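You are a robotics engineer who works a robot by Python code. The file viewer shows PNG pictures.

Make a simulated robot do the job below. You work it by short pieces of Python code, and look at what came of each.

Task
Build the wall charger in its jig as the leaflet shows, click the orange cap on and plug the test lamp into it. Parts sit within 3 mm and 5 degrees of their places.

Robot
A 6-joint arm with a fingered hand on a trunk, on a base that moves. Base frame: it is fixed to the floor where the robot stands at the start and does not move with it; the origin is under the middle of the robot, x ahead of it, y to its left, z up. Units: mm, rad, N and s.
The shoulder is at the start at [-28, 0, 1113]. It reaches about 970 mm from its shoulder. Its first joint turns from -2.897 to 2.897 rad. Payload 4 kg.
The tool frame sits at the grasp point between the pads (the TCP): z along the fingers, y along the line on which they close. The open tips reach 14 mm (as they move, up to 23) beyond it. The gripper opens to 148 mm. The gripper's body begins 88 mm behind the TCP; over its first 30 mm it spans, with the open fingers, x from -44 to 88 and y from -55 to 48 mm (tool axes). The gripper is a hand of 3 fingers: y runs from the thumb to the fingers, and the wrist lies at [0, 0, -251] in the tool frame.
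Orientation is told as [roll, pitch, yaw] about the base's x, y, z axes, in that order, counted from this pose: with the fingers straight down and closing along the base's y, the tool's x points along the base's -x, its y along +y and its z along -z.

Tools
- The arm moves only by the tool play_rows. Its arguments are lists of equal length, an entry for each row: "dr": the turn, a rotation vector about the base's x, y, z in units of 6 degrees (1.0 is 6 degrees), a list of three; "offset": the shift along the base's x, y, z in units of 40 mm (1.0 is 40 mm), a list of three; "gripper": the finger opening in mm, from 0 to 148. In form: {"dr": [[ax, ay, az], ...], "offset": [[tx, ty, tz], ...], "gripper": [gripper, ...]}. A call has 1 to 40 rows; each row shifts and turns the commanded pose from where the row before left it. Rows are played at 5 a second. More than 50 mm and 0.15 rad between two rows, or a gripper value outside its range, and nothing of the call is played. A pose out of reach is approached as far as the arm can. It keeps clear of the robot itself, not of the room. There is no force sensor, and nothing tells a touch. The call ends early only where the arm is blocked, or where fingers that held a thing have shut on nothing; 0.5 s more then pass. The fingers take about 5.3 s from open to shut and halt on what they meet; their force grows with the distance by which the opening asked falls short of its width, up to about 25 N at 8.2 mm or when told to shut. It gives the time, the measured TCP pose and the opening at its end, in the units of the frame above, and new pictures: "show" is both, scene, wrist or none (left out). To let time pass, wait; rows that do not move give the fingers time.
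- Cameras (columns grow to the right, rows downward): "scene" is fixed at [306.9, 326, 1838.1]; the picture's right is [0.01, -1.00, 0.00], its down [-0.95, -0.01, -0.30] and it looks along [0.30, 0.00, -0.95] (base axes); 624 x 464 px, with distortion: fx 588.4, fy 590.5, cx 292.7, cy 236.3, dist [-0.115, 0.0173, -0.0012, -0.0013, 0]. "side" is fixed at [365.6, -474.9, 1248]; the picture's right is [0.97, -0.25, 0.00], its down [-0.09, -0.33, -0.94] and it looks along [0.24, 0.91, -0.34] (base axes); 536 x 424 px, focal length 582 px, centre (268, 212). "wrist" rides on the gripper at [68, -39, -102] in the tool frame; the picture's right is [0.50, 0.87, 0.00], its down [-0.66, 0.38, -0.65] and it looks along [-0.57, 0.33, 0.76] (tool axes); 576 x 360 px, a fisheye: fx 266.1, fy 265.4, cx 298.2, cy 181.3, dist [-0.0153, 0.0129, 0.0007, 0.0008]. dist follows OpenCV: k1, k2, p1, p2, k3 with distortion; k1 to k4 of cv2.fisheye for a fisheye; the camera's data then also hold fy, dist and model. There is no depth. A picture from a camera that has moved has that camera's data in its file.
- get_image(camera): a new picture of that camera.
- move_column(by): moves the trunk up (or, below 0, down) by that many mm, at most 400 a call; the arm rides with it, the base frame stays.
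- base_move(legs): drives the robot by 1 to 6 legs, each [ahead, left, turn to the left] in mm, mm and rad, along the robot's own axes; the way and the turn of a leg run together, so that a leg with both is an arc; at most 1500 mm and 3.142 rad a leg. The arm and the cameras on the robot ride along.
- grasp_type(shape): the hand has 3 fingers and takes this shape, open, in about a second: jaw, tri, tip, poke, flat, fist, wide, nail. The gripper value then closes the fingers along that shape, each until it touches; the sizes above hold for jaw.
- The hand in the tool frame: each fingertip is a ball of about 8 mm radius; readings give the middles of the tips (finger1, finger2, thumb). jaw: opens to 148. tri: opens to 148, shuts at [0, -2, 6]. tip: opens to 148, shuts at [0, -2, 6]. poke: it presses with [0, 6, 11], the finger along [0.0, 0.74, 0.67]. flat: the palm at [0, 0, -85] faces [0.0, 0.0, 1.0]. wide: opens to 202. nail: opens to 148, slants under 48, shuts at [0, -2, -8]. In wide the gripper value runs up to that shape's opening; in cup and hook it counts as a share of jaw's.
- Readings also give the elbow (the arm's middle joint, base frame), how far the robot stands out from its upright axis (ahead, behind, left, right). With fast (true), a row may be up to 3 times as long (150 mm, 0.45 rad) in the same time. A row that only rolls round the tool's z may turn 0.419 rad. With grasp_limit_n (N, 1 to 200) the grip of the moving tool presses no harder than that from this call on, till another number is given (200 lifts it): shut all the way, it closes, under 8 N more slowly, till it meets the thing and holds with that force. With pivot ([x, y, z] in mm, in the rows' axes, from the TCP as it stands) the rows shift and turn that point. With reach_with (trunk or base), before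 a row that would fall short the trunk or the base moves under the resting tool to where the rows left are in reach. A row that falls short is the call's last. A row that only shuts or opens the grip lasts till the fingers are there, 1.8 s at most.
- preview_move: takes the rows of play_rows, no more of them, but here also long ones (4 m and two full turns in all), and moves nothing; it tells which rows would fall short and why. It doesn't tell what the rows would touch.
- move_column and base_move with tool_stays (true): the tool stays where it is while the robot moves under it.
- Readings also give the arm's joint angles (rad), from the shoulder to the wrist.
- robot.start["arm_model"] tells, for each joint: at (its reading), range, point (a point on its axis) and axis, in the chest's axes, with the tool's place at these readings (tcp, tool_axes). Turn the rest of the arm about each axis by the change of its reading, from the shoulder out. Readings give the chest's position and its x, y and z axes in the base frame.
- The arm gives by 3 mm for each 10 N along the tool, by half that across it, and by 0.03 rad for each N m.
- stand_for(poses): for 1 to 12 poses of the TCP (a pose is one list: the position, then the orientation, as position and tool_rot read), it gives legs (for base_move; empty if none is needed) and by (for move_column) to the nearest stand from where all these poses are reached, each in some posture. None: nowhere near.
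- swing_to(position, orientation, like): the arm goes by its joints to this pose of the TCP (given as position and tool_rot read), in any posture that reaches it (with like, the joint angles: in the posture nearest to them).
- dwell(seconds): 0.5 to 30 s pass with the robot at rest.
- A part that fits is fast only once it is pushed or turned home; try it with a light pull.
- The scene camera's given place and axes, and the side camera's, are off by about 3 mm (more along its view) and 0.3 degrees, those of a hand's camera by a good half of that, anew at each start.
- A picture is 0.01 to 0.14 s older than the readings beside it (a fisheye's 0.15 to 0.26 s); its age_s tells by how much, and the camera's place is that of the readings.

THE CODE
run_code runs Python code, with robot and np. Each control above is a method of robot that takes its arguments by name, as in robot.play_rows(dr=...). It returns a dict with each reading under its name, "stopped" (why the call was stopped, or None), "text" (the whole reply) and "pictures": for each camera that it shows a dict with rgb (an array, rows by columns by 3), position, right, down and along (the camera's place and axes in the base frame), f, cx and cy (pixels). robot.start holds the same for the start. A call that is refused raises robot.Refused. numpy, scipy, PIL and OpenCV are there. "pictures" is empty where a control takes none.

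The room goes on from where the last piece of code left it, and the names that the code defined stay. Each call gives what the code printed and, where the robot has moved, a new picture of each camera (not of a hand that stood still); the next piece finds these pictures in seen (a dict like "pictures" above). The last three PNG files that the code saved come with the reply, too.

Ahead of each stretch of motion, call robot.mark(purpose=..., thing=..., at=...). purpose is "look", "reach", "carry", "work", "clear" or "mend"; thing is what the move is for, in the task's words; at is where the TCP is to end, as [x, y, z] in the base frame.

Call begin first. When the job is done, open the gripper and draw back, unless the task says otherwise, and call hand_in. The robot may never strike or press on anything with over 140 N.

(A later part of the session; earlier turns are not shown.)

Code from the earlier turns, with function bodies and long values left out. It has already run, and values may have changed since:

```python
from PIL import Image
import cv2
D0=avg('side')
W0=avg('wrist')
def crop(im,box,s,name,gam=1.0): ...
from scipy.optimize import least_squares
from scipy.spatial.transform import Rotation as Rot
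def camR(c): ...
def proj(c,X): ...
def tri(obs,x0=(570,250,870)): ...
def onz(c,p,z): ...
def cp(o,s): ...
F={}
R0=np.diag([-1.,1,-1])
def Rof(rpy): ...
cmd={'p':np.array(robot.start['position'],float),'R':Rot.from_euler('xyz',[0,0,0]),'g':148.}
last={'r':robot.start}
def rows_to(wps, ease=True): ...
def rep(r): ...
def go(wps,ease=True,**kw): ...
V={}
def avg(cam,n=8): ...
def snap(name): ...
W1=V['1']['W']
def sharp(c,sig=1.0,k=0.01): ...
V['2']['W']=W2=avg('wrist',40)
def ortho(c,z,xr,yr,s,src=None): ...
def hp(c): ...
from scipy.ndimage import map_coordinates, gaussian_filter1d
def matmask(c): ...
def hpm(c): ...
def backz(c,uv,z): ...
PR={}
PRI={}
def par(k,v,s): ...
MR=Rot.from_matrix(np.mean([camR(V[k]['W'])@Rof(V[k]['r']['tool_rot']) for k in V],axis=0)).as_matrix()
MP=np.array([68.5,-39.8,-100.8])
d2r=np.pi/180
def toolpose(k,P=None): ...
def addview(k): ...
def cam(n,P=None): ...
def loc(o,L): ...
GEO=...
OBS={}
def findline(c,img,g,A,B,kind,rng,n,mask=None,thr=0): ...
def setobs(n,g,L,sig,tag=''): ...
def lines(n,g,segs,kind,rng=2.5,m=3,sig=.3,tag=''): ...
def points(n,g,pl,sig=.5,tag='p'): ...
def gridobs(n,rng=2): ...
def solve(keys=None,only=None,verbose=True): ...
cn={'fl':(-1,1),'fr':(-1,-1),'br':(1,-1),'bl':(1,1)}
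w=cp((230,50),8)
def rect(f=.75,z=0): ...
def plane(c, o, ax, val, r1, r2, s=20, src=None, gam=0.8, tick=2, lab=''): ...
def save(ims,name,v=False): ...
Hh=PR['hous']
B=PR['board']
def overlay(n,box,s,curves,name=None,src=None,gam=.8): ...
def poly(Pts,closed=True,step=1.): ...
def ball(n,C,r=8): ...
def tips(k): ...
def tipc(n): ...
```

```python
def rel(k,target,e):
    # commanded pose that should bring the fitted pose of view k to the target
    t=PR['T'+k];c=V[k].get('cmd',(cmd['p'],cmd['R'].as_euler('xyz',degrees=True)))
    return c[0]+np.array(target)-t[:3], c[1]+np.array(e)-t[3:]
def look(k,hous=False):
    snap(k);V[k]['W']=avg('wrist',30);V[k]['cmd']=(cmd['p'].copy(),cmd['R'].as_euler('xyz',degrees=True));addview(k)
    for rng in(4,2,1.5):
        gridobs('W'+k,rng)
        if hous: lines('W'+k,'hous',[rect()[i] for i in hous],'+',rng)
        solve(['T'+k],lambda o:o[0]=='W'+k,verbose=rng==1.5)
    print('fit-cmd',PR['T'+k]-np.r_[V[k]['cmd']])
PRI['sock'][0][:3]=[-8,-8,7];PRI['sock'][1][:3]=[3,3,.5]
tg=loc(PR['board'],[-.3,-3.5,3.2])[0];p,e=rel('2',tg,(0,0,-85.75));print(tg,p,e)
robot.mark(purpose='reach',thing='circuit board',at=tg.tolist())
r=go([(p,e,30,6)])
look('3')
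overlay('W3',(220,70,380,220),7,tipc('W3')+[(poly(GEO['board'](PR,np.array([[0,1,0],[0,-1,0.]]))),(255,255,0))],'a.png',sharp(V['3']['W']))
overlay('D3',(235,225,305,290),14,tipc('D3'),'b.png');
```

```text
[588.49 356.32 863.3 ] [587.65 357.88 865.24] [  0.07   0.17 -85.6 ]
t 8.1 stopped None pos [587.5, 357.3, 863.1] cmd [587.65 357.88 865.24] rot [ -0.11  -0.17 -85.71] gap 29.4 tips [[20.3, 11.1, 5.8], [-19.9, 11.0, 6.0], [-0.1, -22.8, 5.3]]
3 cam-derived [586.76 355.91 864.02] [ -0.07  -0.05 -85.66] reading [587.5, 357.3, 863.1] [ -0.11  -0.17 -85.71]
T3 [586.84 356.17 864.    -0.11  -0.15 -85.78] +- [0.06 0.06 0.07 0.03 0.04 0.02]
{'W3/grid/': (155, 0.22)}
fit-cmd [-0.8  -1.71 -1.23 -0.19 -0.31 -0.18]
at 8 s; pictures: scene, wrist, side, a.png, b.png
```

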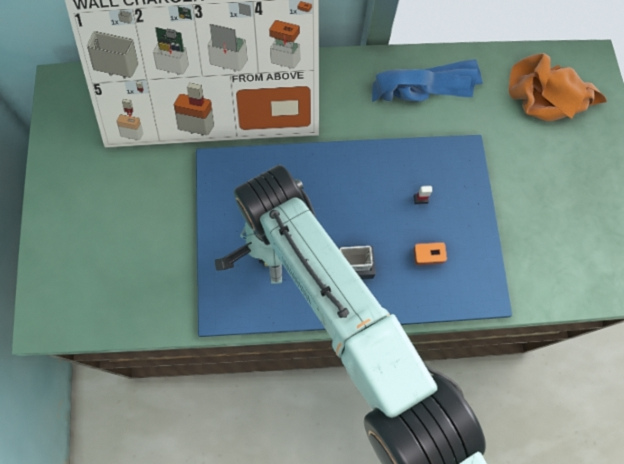

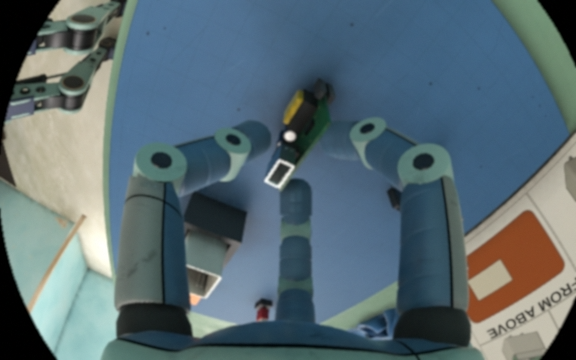

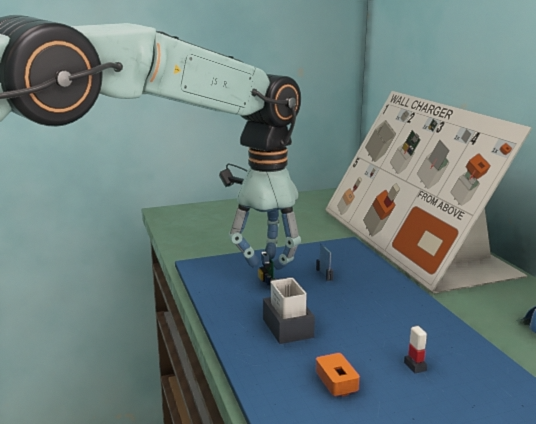

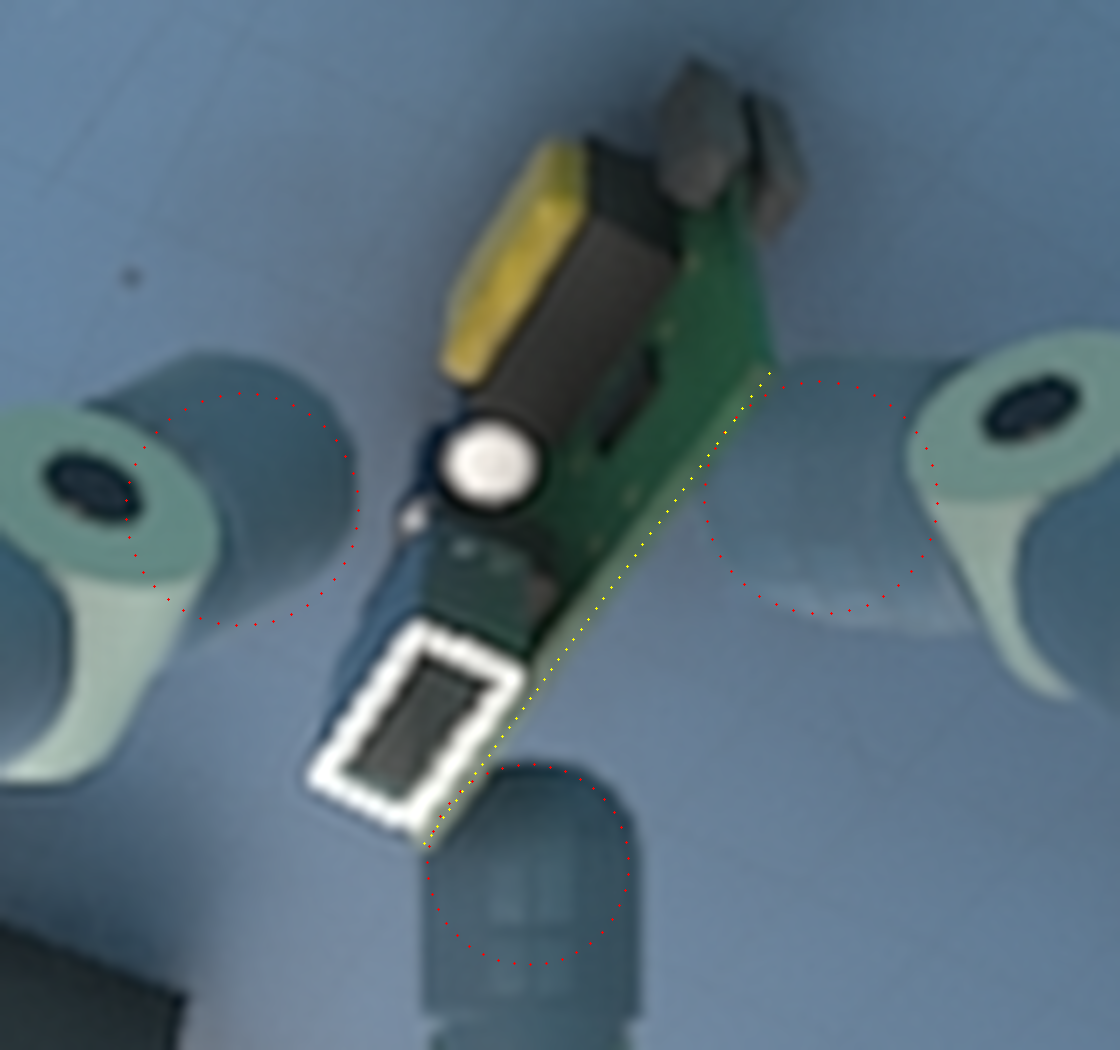

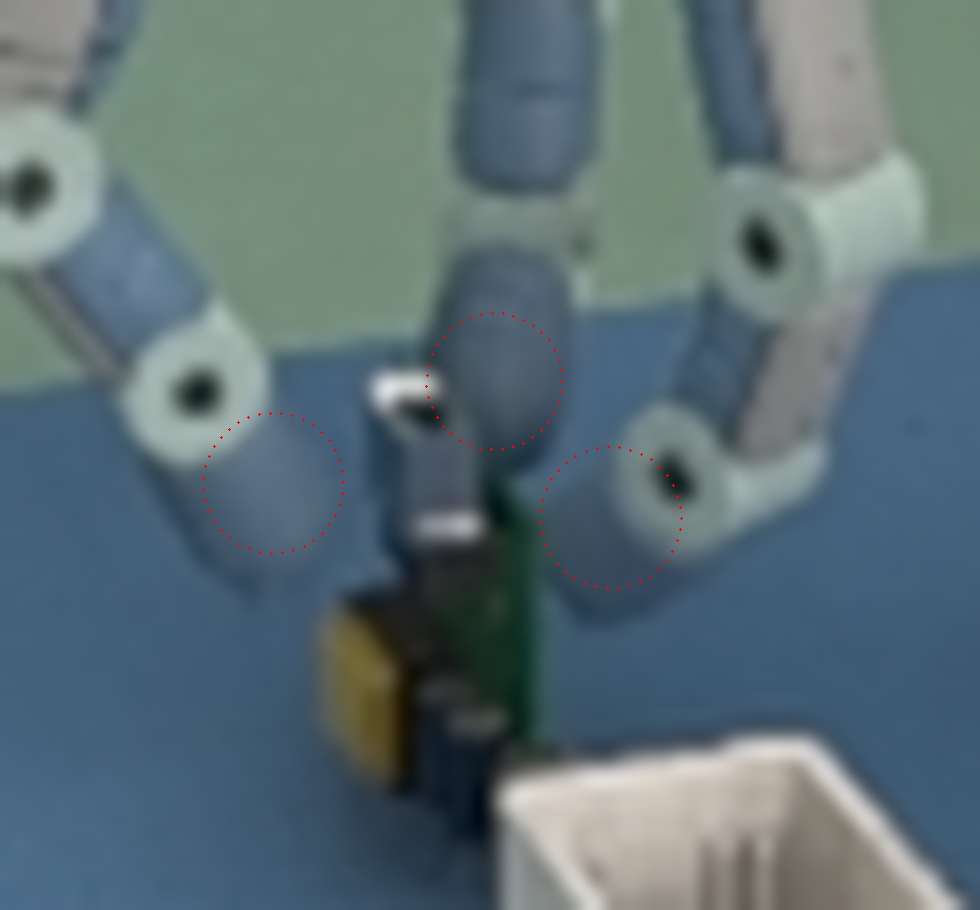

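```python
r=go([(cmd['p']+[1.3,0,0.3],None,25,2),(cmd['p']+[1.3,0,0.3],None,17,3)],ease=False)
look('4')
overlay('W4',(220,70,380,220),7,tipc('W4')+[(poly(GEO['board'](PR,np.array([[0,1,0],[0,-1,0.]]))),(255,255,0))],'a.png',sharp(V['4']['W']))
overlay('D4',(235,225,305,290),14,tipc('D4'),'b.png');
```

```text
t 9.9 stopped None pos [588.2, 358.4, 864.5] cmd [588.95 357.88 865.54] rot [ -0.11  -0.17 -85.71] gap 21.9 tips [[7.5, 6.2, 1.3], [-6.7, 6.8, 0.8], [0.2, -15.7, 3.2]]
4 cam-derived [589.43 356.43 864.31] [ -0.11  -0.07 -85.71] reading [588.2, 358.4, 864.5] [ -0.11  -0.17 -85.71]
T4 [588.43 356.75 862.57  -0.11  -0.11 -85.67] +- [0.06 0.06 0.06 0.03 0.03 0.02]
{'W4/grid/': (163, 0.22)}
fit-cmd [-0.51 -1.13 -2.97 -0.18 -0.28 -0.07]
at 10 s; pictures: scene, wrist, side, a.png, b.png
```

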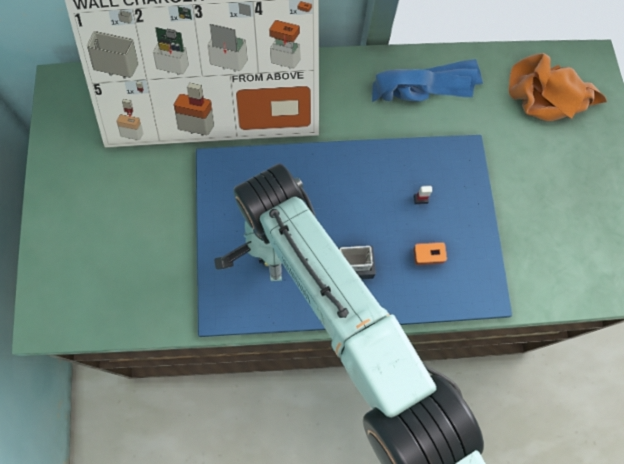

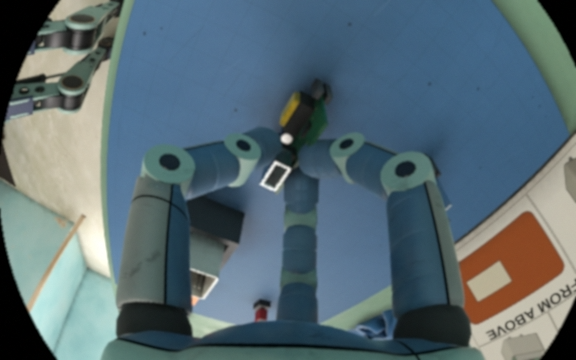

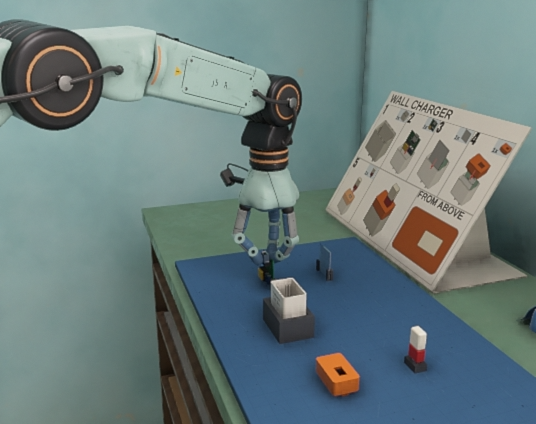

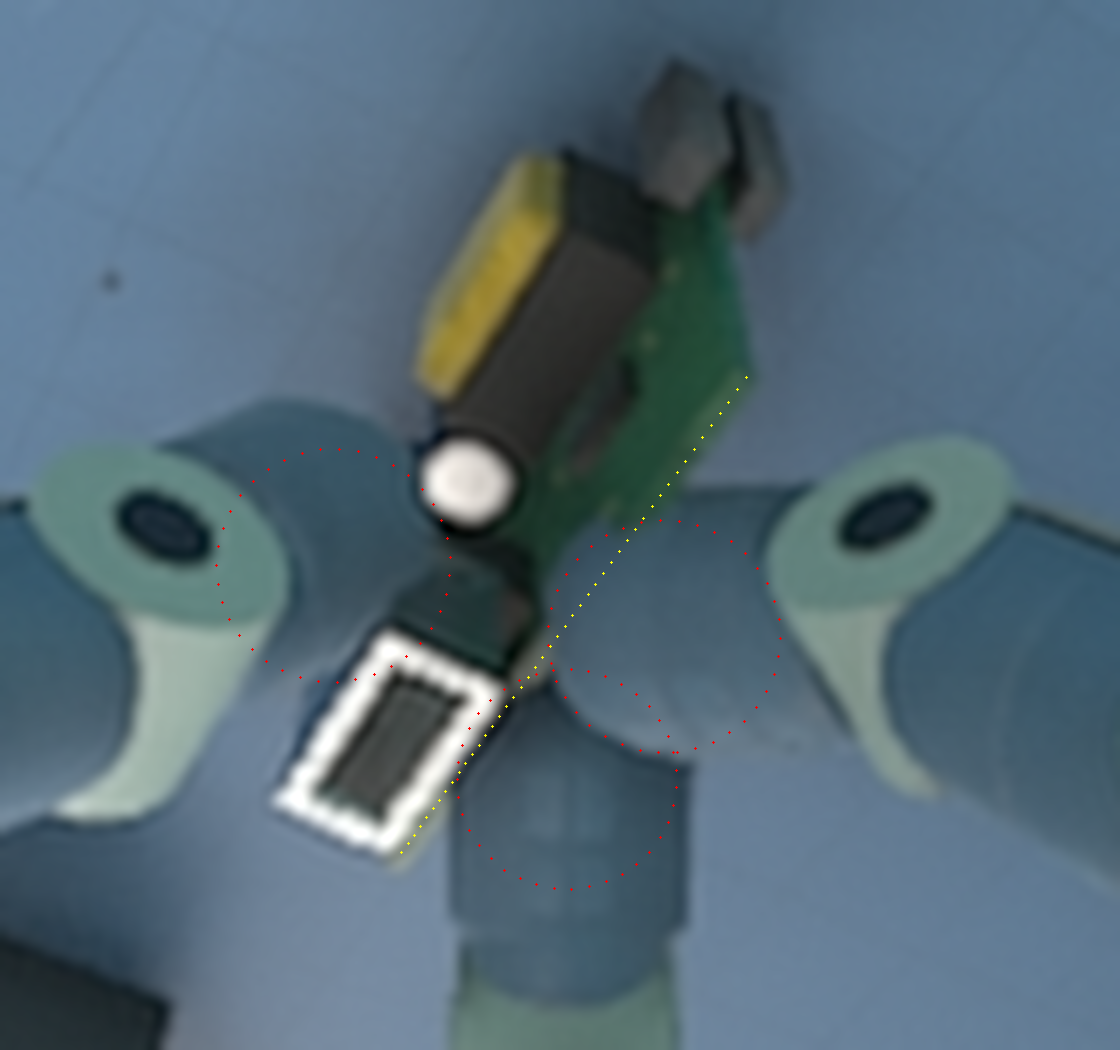

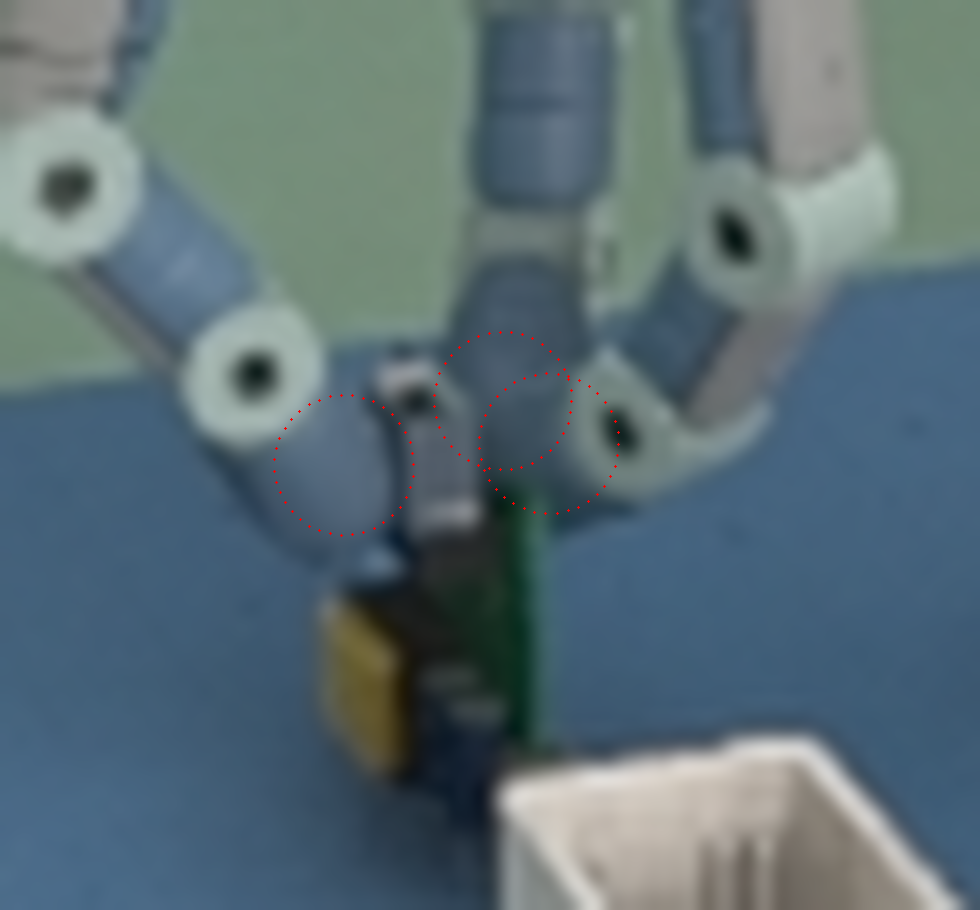

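```python
robot.mark(purpose='carry',thing='circuit board',at=[588,215,888])
r=go([(cmd['p']+[0,0,35],None,None,7)])
look('5')
overlay('W5',(220,70,380,220),7,[],'a.png',sharp(V['5']['W']))
overlay('D5',(235,200,305,290),12,[],'b.png');
```

```text
t 11.6 stopped None pos [588.5, 357.5, 898.5] cmd [588.95 357.88 900.54] rot [  0.    -0.17 -85.71] gap 20.7 tips [[6.5, 7.8, 1.2], [-6.0, 6.8, 1.9], [0.9, -17.3, 5.1]]
5 cam-derived [589.78 356.96 899.35] [  0.05   0.07 -85.63] reading [588.5, 357.5, 898.5] [  0.    -0.17 -85.71]
T5 [589.75 356.35 896.76   0.01  -0.1  -85.67] +- [0.09 0.09 0.08 0.04 0.04 0.02]
{'W5/grid/': (169, 0.2)}
fit-cmd [ 0.81 -1.53 -3.78 -0.07 -0.27 -0.07]
at 12 s; pictures: scene, wrist, side, a.png, b.png
```

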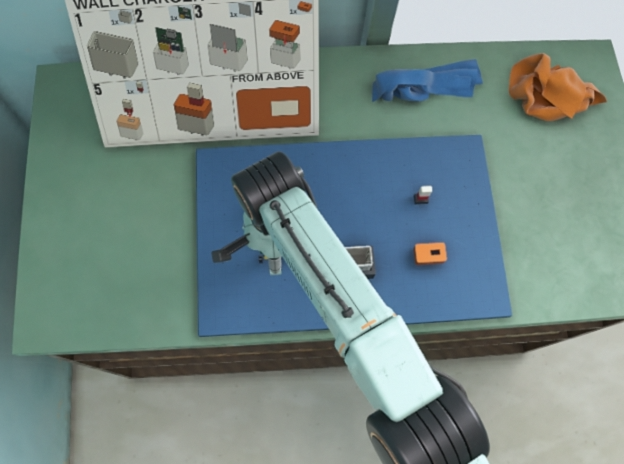

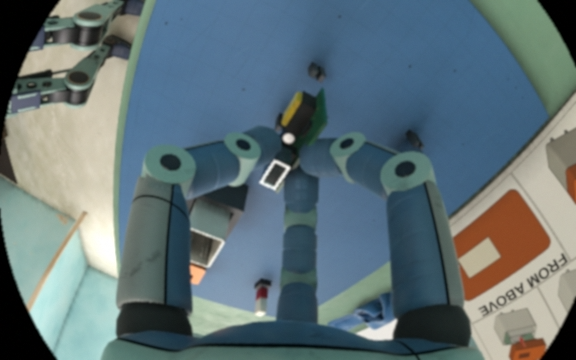

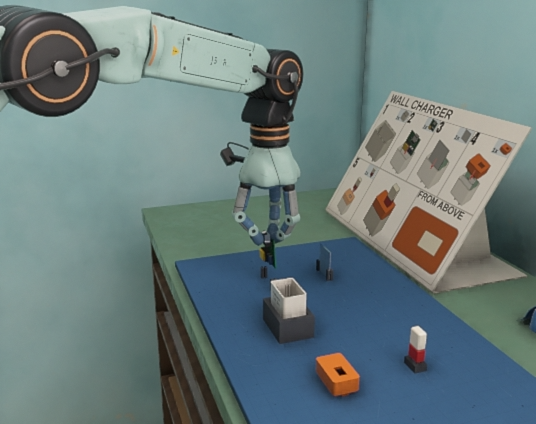

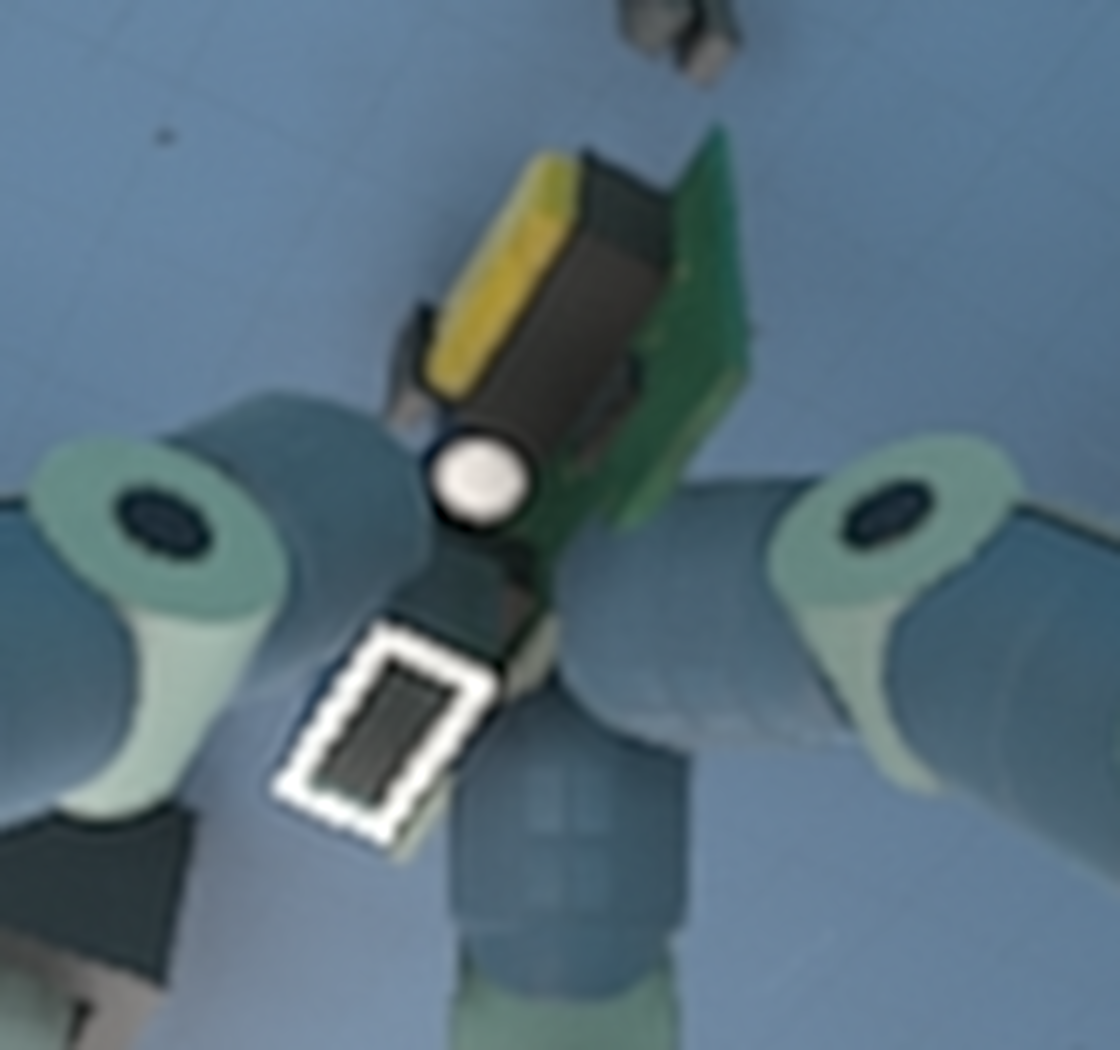

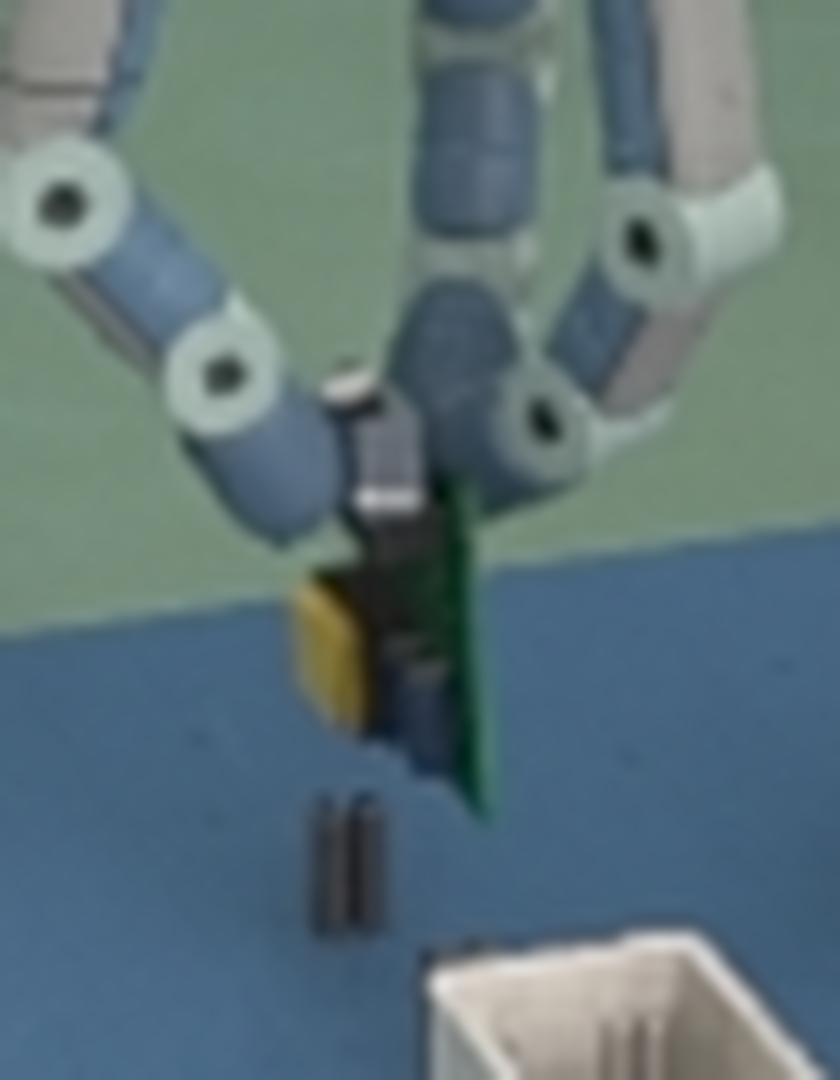

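```python
def track(a,b,box,guess=(0,0)):
    A=np.asarray(a['rgb'],float).mean(2);Bq=np.asarray(b['rgb'],float).mean(2);x0,y0,x1,y1=box
    A=cv2.GaussianBlur(A,(0,0),.8);Bq=cv2.GaussianBlur(Bq,(0,0),.8);yy,xx=np.mgrid[y0:y1,x0:x1]
    r=least_squares(lambda t:(map_coordinates(Bq,[yy+t[1],xx+t[0]],order=3)*t[2]-A[y0:y1,x0:x1]).ravel(),[guess[0]+.01,guess[1]+.01,1]);return r.x
print('hand 3->4 side',track(V['3']['D'],V['4']['D'],(235,145,300,205)),'static',track(V['3']['D'],V['4']['D'],(310,320,435,402)))
print('hand 2->5 side',track(V['2']['D'],V['5']['D'],(235,130,302,188),(1,-5)))
print('scene 3->4',track(V['3']['S'],V['4']['S'],(210,245,240,275)))
print('palm in wrist',[track(V['3']['W'],V[k]['W'],(190,322,400,355)) for k in '1245'])
for k in '2345':
    p,R=toolpose(k);print(k,proj(cam('D'+k),p+R@[0,0,-130]))
solve()
save([overlay('W3',(255,72,340,195),8,[],None,sharp(V['3']['W']),.6),overlay('W5',(255,72,340,195),8,[],None,sharp(V['5']['W']),.6)],'a.png')
overlay('D5',(253,225,285,273),24,[],'b.png',sharp(V['5']['D'],.6),.7);
```

```text
hand 3->4 side [ 0.97 -0.15  1.  ] static [0. 0. 1.]
hand 2->5 side [ 0.83 -5.34  1.  ]
scene 3->4 [-0.29 -1.1   1.  ]
palm in wrist [array([0.66, 0.32, 0.79]), array([ 0.57, -0.42,  0.83]), array([-0.25,  0.11,  1.02]), array([ 0.86, -0.48,  0.78])]
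2 [[269.05 160.59]]
3 [[268.27 176.94]]
4 [[269.18 177.68]]
5 [[269.99 156.06]]
S [ 3.65 -2.13  0.07 -0.08 -0.13  0.03] +- [1.6  1.52 2.37 0.07 0.08 0.12]
D [ 1.01  0.92 -1.56 -0.07 -0.09 -0.04] +- [1.53 1.77 1.57 0.06 0.04 0.12]
M [ 0.8   1.37 -0.46  0.03 -0.2  -0.09] +- [0.89 0.82 1.42 0.08 0.08 0.12]
Wi [0.   0.38 0.48] +- [0.   0.36 0.28]
grid [ -2.41   0.1    4.25  19.91  19.92 810.47] +- [0.71 0.72 0.12 0.05 0.05 1.58]
hous [579.83 218.38   4.23 874.11  16.13  26.12] +- [0.68 0.7  0.3  1.53 0.07 0.1 ]
jig [579.7  218.5    4.33 843.96  25.44  35.52] +- [0.72 0.73 0.32 1.6  0.22 0.26]
cap [599.91  79.66   4.26 834.67  17.51  27.63] +- [0.7  0.71 0.48 1.56 0.13 0.15]
plate [689.13 367.38   4.2  860.25  20.46] +- [0.95 1.02 0.74 1.63 0.39]
board [588.6  359.99   4.44 860.6   23.78] +- [0.83 0.91 0.41 1.67 0.24]
sock [-7.87 -8.53  7.01  3.65  7.43] +- [0.21 0.39 0.5  0.07 0.09]
T0 [ 388.35  143.06 1118.63    0.02    0.09    0.  ] +- [0.74 0.75 0.6  0.09 0.1  0.07]
T1 [571.65 198.37 936.23   0.15   0.14 -87.07] +- [0.43 0.46 0.35 0.07 0.07 0.06]
T2 [586.85 351.81 891.69  -0.07  -0.16 -88.14] +- [0.37 0.37 0.35 0.07 0.07 0.06]
T3 [586.83 356.54 864.64  -0.11  -0.13 -85.77] +- [0.37 0.37 0.37 0.07 0.07 0.06]
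T4 [588.42 357.12 863.21  -0.1   -0.1  -85.66] +- [0.37 0.37 0.37 0.07 0.07 0.06]
T5 [589.75 356.71 897.38   0.01  -0.09 -85.66] +- [0.37 0.37 0.35 0.07 0.07 0.06]
{'S0/hous/p': (8, 0.3), 'S0/cap/p': (8, 0.32), 'S0/jig/p': (10, 0.23), 'S0/plate/p': (4, 0.4), 'S0/board/p': (4, 0.15), 'D0/hous/p': (8, 0.44), 'D0/cap/p': (8, 0.33), 'D0/jig/p': (10, 0.35), 'D0/plate/p': (4, 0.25), 'D0/board/p': (2, 0.1), 'W0/hous/p': (8, 0.77), 'W0/cap/p': (8, 0.74), 'W0/jig/p': (10, 0.29), 'W0/plate/p': (4, 0.4), 'W0/board/p': (4, 0.2), 'W1/jig/p': (6, 0.6), 'W1/plate/p': (4, 0.12), 'W1/cap/p': (4, 0.21), 'W2/jig/p': (6, 0.37), 'W2/board/p': (4, 0.13), 'W2/sock/p': (8, 0.57), 'S0/grid/': (251, 0.22), 'S0/hous/+': (12, 0.16), 'D0/grid/': (138, 0.17), 'D0/hous/+': (12, 0.06), 'W0/grid/': (121, 0.48), 'W0/hous/+': (12, 0.2), 'W1/grid/': (158, 0.23), 'W1/hous/+': (12, 0.05), 'W2/grid/': (165, 0.21), 'W2/hous/+': (12, 0.1), 'W2/sock/+': (12, 0.08), 'W2/board/+': (3, 0.06), 'W1/plate/+': (3, 0.04), 'S0/plate/+': (3, 0.09), 'S0/cap/e': (12, 0.09), 'D0/cap/e': (12, 0.08), 'W0/cap/e': (12, 0.17), 'W1/cap/e': (12, 0.07), 'W3/grid/': (155, 0.21), 'W4/grid/': (163, 0.21), 'W5/grid/': (169, 0.2)}
at 12 s; pictures: a.png, b.png
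```

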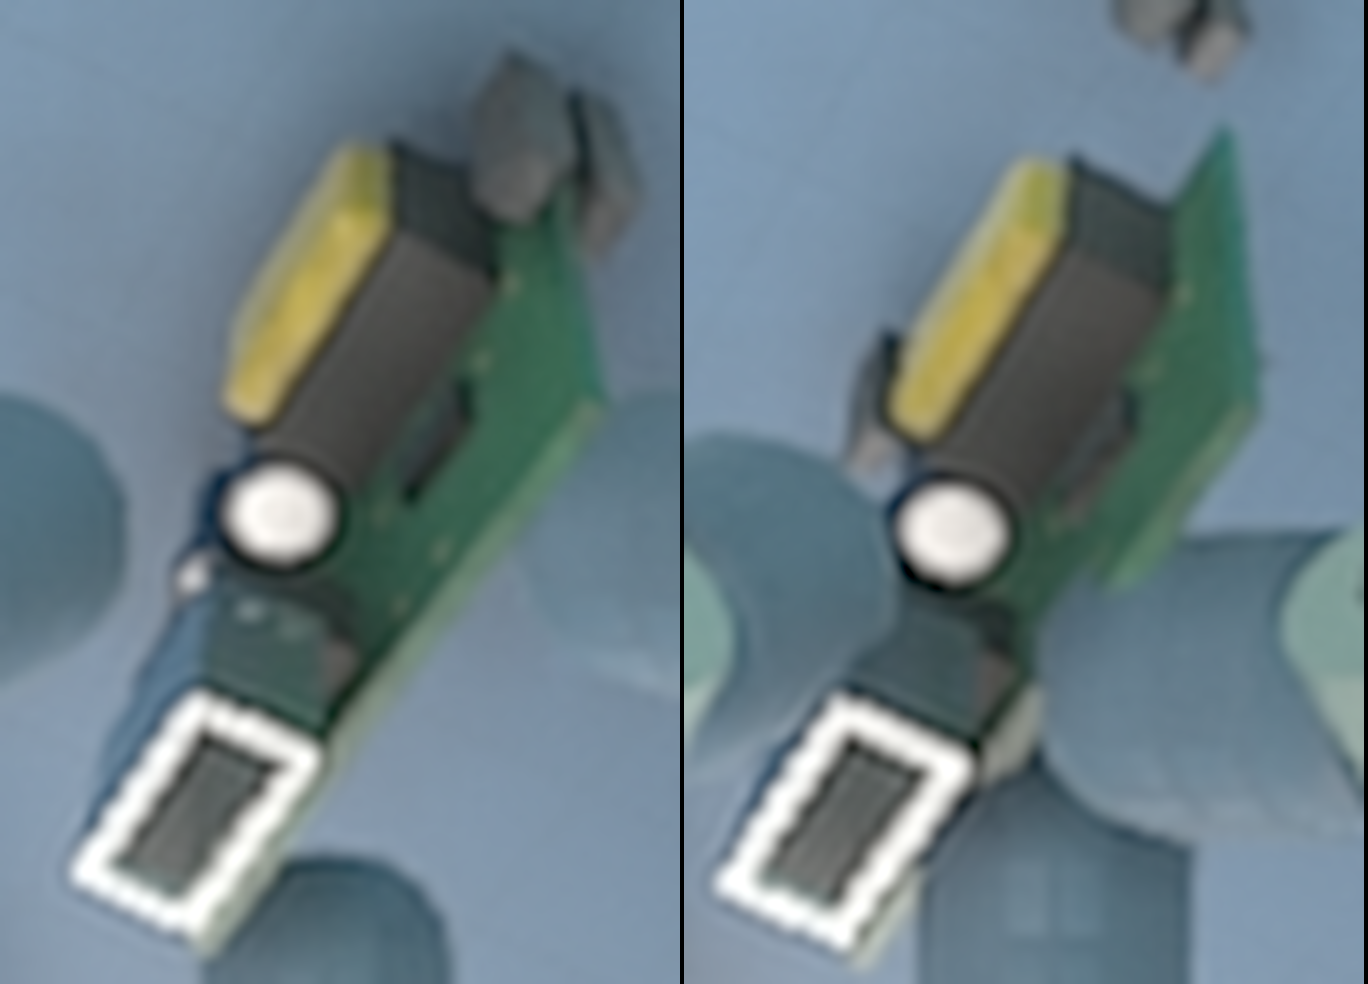

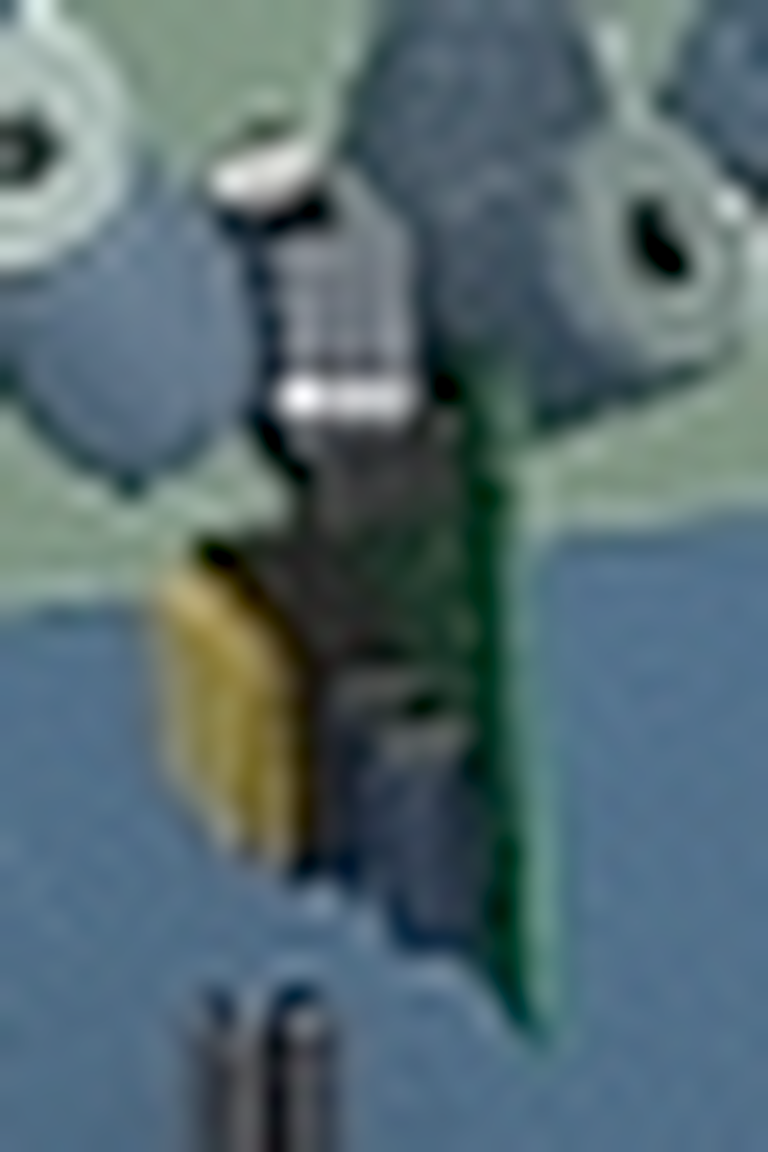

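```python
for box in [(20,60,100,120),(465,200,545,290),(500,100,560,150),(90,20,150,110),(250,295,275,320),(355,310,400,335),(520,10,570,70),(10,10,60,50),(10,290,60,350),(520,300,570,350),(100,310,200,358),(390,310,490,358)]:
    print(box,track(V['3']['W'],V['4']['W'],box),track(V['2']['W'],V['5']['W'],box))
for k in '12345': print(k,V[k]['W']['f'],V[k]['W']['position'],V[k]['r']['joint angles'],V[k]['r']['chest position'])
a=V['3']['W']['rgb'].mean(2);b=V['4']['W']['rgb'].mean(2)
crop(np.clip(128+6*(b-a),0,255),(0,0,576,360),2.5,'a.png')
a=V['3']['D']['rgb'].mean(2);b=V['4']['D']['rgb'].mean(2)
crop(np.clip(128+3*(b-a),0,255),(200,40,330,300),5,'b.png')
```

```text
(20, 60, 100, 120) [-0.67 -0.14  1.01] [-1.94 -8.72  0.99]
(465, 200, 545, 290) [-0.55  1.09  1.01] [-13.89   3.62   0.99]
(500, 100, 560, 150) [0.12 0.54 1.01] [-11.46   7.43   1.  ]
(90, 20, 150, 110) [-1.55  0.24  1.02] [-2.64 -6.75  0.99]
(250, 295, 275, 320) [-1.66  0.69  1.  ] [-11.72  -3.88   0.99]
(355, 310, 400, 335) [-0.86  0.82  1.02] [ 1.01 -2.63  0.98]
(520, 10, 570, 70) [-0.01 -0.    1.01] [-0.01  0.31  0.94]
(10, 10, 60, 50) [-0.15 -0.2   1.01] [  6.61 -10.     0.92]
(10, 290, 60, 350) [-0.33 -0.6   1.01] [ -6.33 -12.19   0.99]
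(520, 300, 570, 350) [-0.73  1.35  1.01] [-5.21  9.09  1.  ]
(100, 310, 200, 358) [0.15 0.13 1.02] [0.41 0.2  0.98]
(390, 310, 490, 358) [-0.15  0.42  1.02] [-1.2   1.25  0.78]
1 266.1 [ 528.  263. 1036.] [-0.328, 0.735, 0.0, 1.218, -0.051, 1.049, 0.298] [-56.9, -0.5, 1116.5]
2 266.1 [544.5 420.2 992.8] [-0.529, 1.108, 0.0, 0.614, -0.077, 1.295, 0.513] [-56.9, -0.3, 1116.5]
3 266.1 [542.  421.3 964.8] [-0.531, 1.159, 0.0, 0.593, -0.077, 1.267, 0.475] [-56.9, -0.4, 1116.5]
4 266.1 [544.8 421.9 965.1] [-0.531, 1.171, 0.0, 0.569, -0.077, 1.281, 0.473] [-56.9, -0.4, 1116.5]
5 266.1 [ 544.8  422.1 1000.2] [-0.534, 1.133, 0.0, 0.546, -0.077, 1.34, 0.471] [-56.9, -0.4, 1116.5]
at 12 s; pictures: a.png, b.png
```

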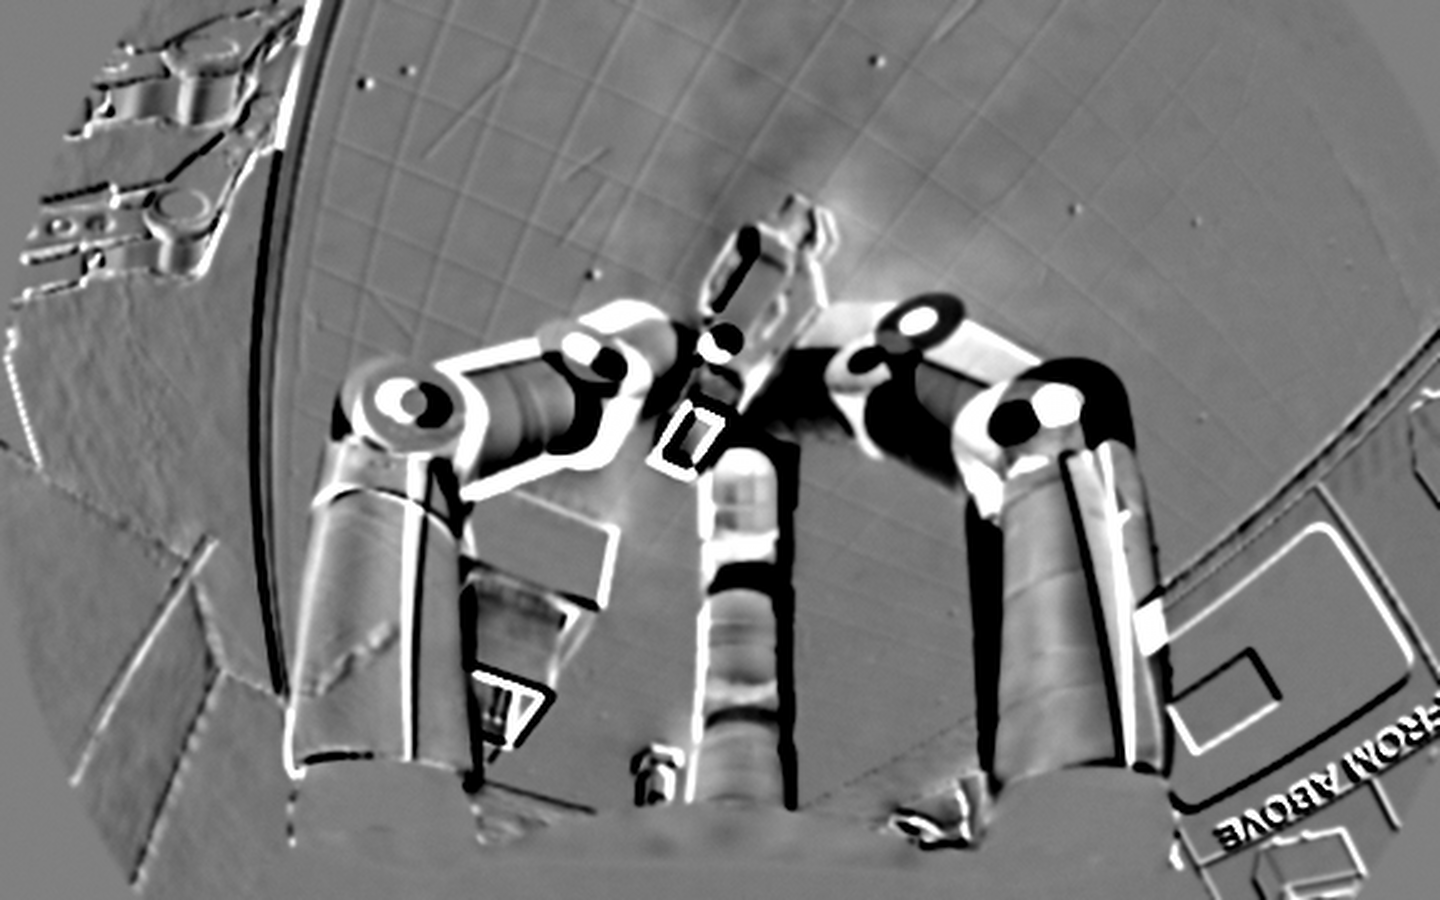

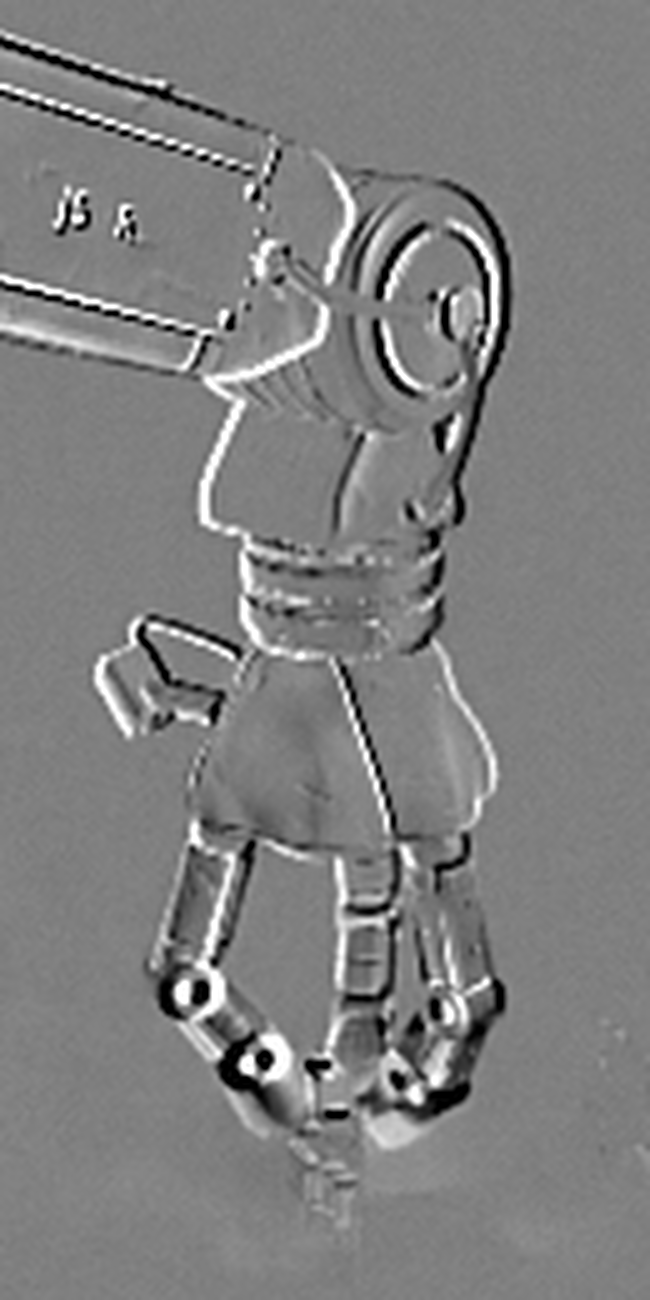

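```python
for u,v in [(146,33),(163,28),(237,109),(351,24),(430,83),(478,88)]:
    t=track(V['3']['W'],V['4']['W'],(u-4,v-5,u+6,v+5),(-2,0));X=backz(cam('W3'),[u+1,v],PR['grid'][5]);print((u,v),t,proj(cam('W4'),X)[0]-[u+1,v])
for (u,v,z) in [(228,215,830),(262,305,830),(500,245,850)]:
    t=track(V['3']['W'],V['4']['W'],(u-15,v-15,u+15,v+15),(-2,0));X=backz(cam('W3'),[u,v],z);print((u,v),t,proj(cam('W4'),X)[0]-[u,v])
```

```text
(146, 33) [-3.28  0.05  1.01] [-3.28  0.08]
(163, 28) [-3.4  -0.    1.01] [-3.33  0.01]
(237, 109) [-3.13  0.57  1.  ] [-2.99  0.41]
(351, 24) [-2.28 -0.38  1.02] [-2.23 -0.46]
(430, 83) [-1.11  0.13  1.01] [-1.18  0.15]
(478, 88) [-0.66  0.32  1.01] [-0.62  0.25]
(228, 215) [-2.26  0.65  1.01] [-2.65  0.91]
(262, 305) [-1.57  0.68  0.99] [-1.74  0.85]
(500, 245) [-0.72  1.17  1.01] [-0.68  1.27]
at 12 s; pictures: none, as the robot has not moved
```

```python
last['r']=robot.dwell(seconds=0.5);rep(last['r'])
look('6')
for k in '1235': PRI['T'+k][1][:3]=1.5
# board model in its own frame (origin: middle of the top edge)
par('bg',[23.8,50, -7.9,-8.3,7,3.65,7.45, -5,-7,-27],[.5,1.5, 1,1,1.5,.3,.3, 3,3,4])
def pose6(t,L): return t[:3]+Rot.from_euler('xyz',t[3:6],degrees=True).apply(L)
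def bpart(name):
    GEO[name+'e']=lambda P,U:pose6(P[name],U*[1,P['bg'][0],P['bg'][1]])
    GEO[name+'s']=lambda P,U:pose6(P[name],U*[P['bg'][5],P['bg'][6],1]+P['bg'][2:5])
    GEO[name+'c']=lambda P,U:pose6(P[name],U+P['bg'][7:10])
par('B0',[588.6,360,860.6,0,0,4.25],[5,5,5,.3,1.5,.5]);bpart('B0')
par('B6',[588.6,360,897,0,-4,4.25],[5,5,5,5,5,5]);bpart('B6')
for k in list(OBS):
    if k[1] in('board','sock'): del OBS[k]
w=cp((230,50),8);points('W2','B0e',[((0,1,0),w(788,335)),((0,-1,0),w(468,848))],.5)
w=cp((255,72),8);points('W3','B0e',[((0,1,0),w(598,402)),((0,-1,0),w(203,953))],.5);points('W3','B0c',[((0,0,0),w(280,514))],.2)
points('S0','B0e',[((0,1,0),F['b_l'][0]),((0,-1,0),F['b_r'][0])],.4);points('D0','B0e',[((0,-1,0),F['b_r'][1])],.4);points('W0','B0e',[((0,1,0),F['b_l'][2]),((0,-1,0),F['b_r'][2])],.7)
d=cp((250,238),16);points('D0','B0c',[((0,0,0),d(272,578))],.3);points('D0','B0s',[((0,1,0),d(224,234))],.4)
for n in('W2','W3'): lines(n,'B0s',rect(.6),'+',2.5,sig=.2)
save([overlay('W6',(255,72,340,195),8,[],None,sharp(V['6']['W']),.6),overlay('D6',(253,225,285,273),20,[],None,None,.7)],'a.png')
```

```text
t 12.1 stopped None pos [588.4, 357.5, 898.3] cmd [588.95 357.88 900.54] rot [  0.    -0.17 -85.71] gap 20.7 tips [[6.5, 7.8, 1.2], [-6.0, 6.8, 1.9], [0.9, -17.3, 5.1]]
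6 cam-derived [589.63 356.91 899.06] [  0.02   0.04 -85.63] reading [588.4, 357.5, 898.3] [  0.    -0.17 -85.71]
T6 [589.16 357.3  898.97  -0.02  -0.09 -85.67] +- [0.09 0.09 0.08 0.04 0.04 0.02]
{'W6/grid/': (167, 0.22)}
fit-cmd [ 0.21 -0.58 -1.57 -0.09 -0.25 -0.07]
at 12 s; pictures: scene, wrist, side, a.png
```

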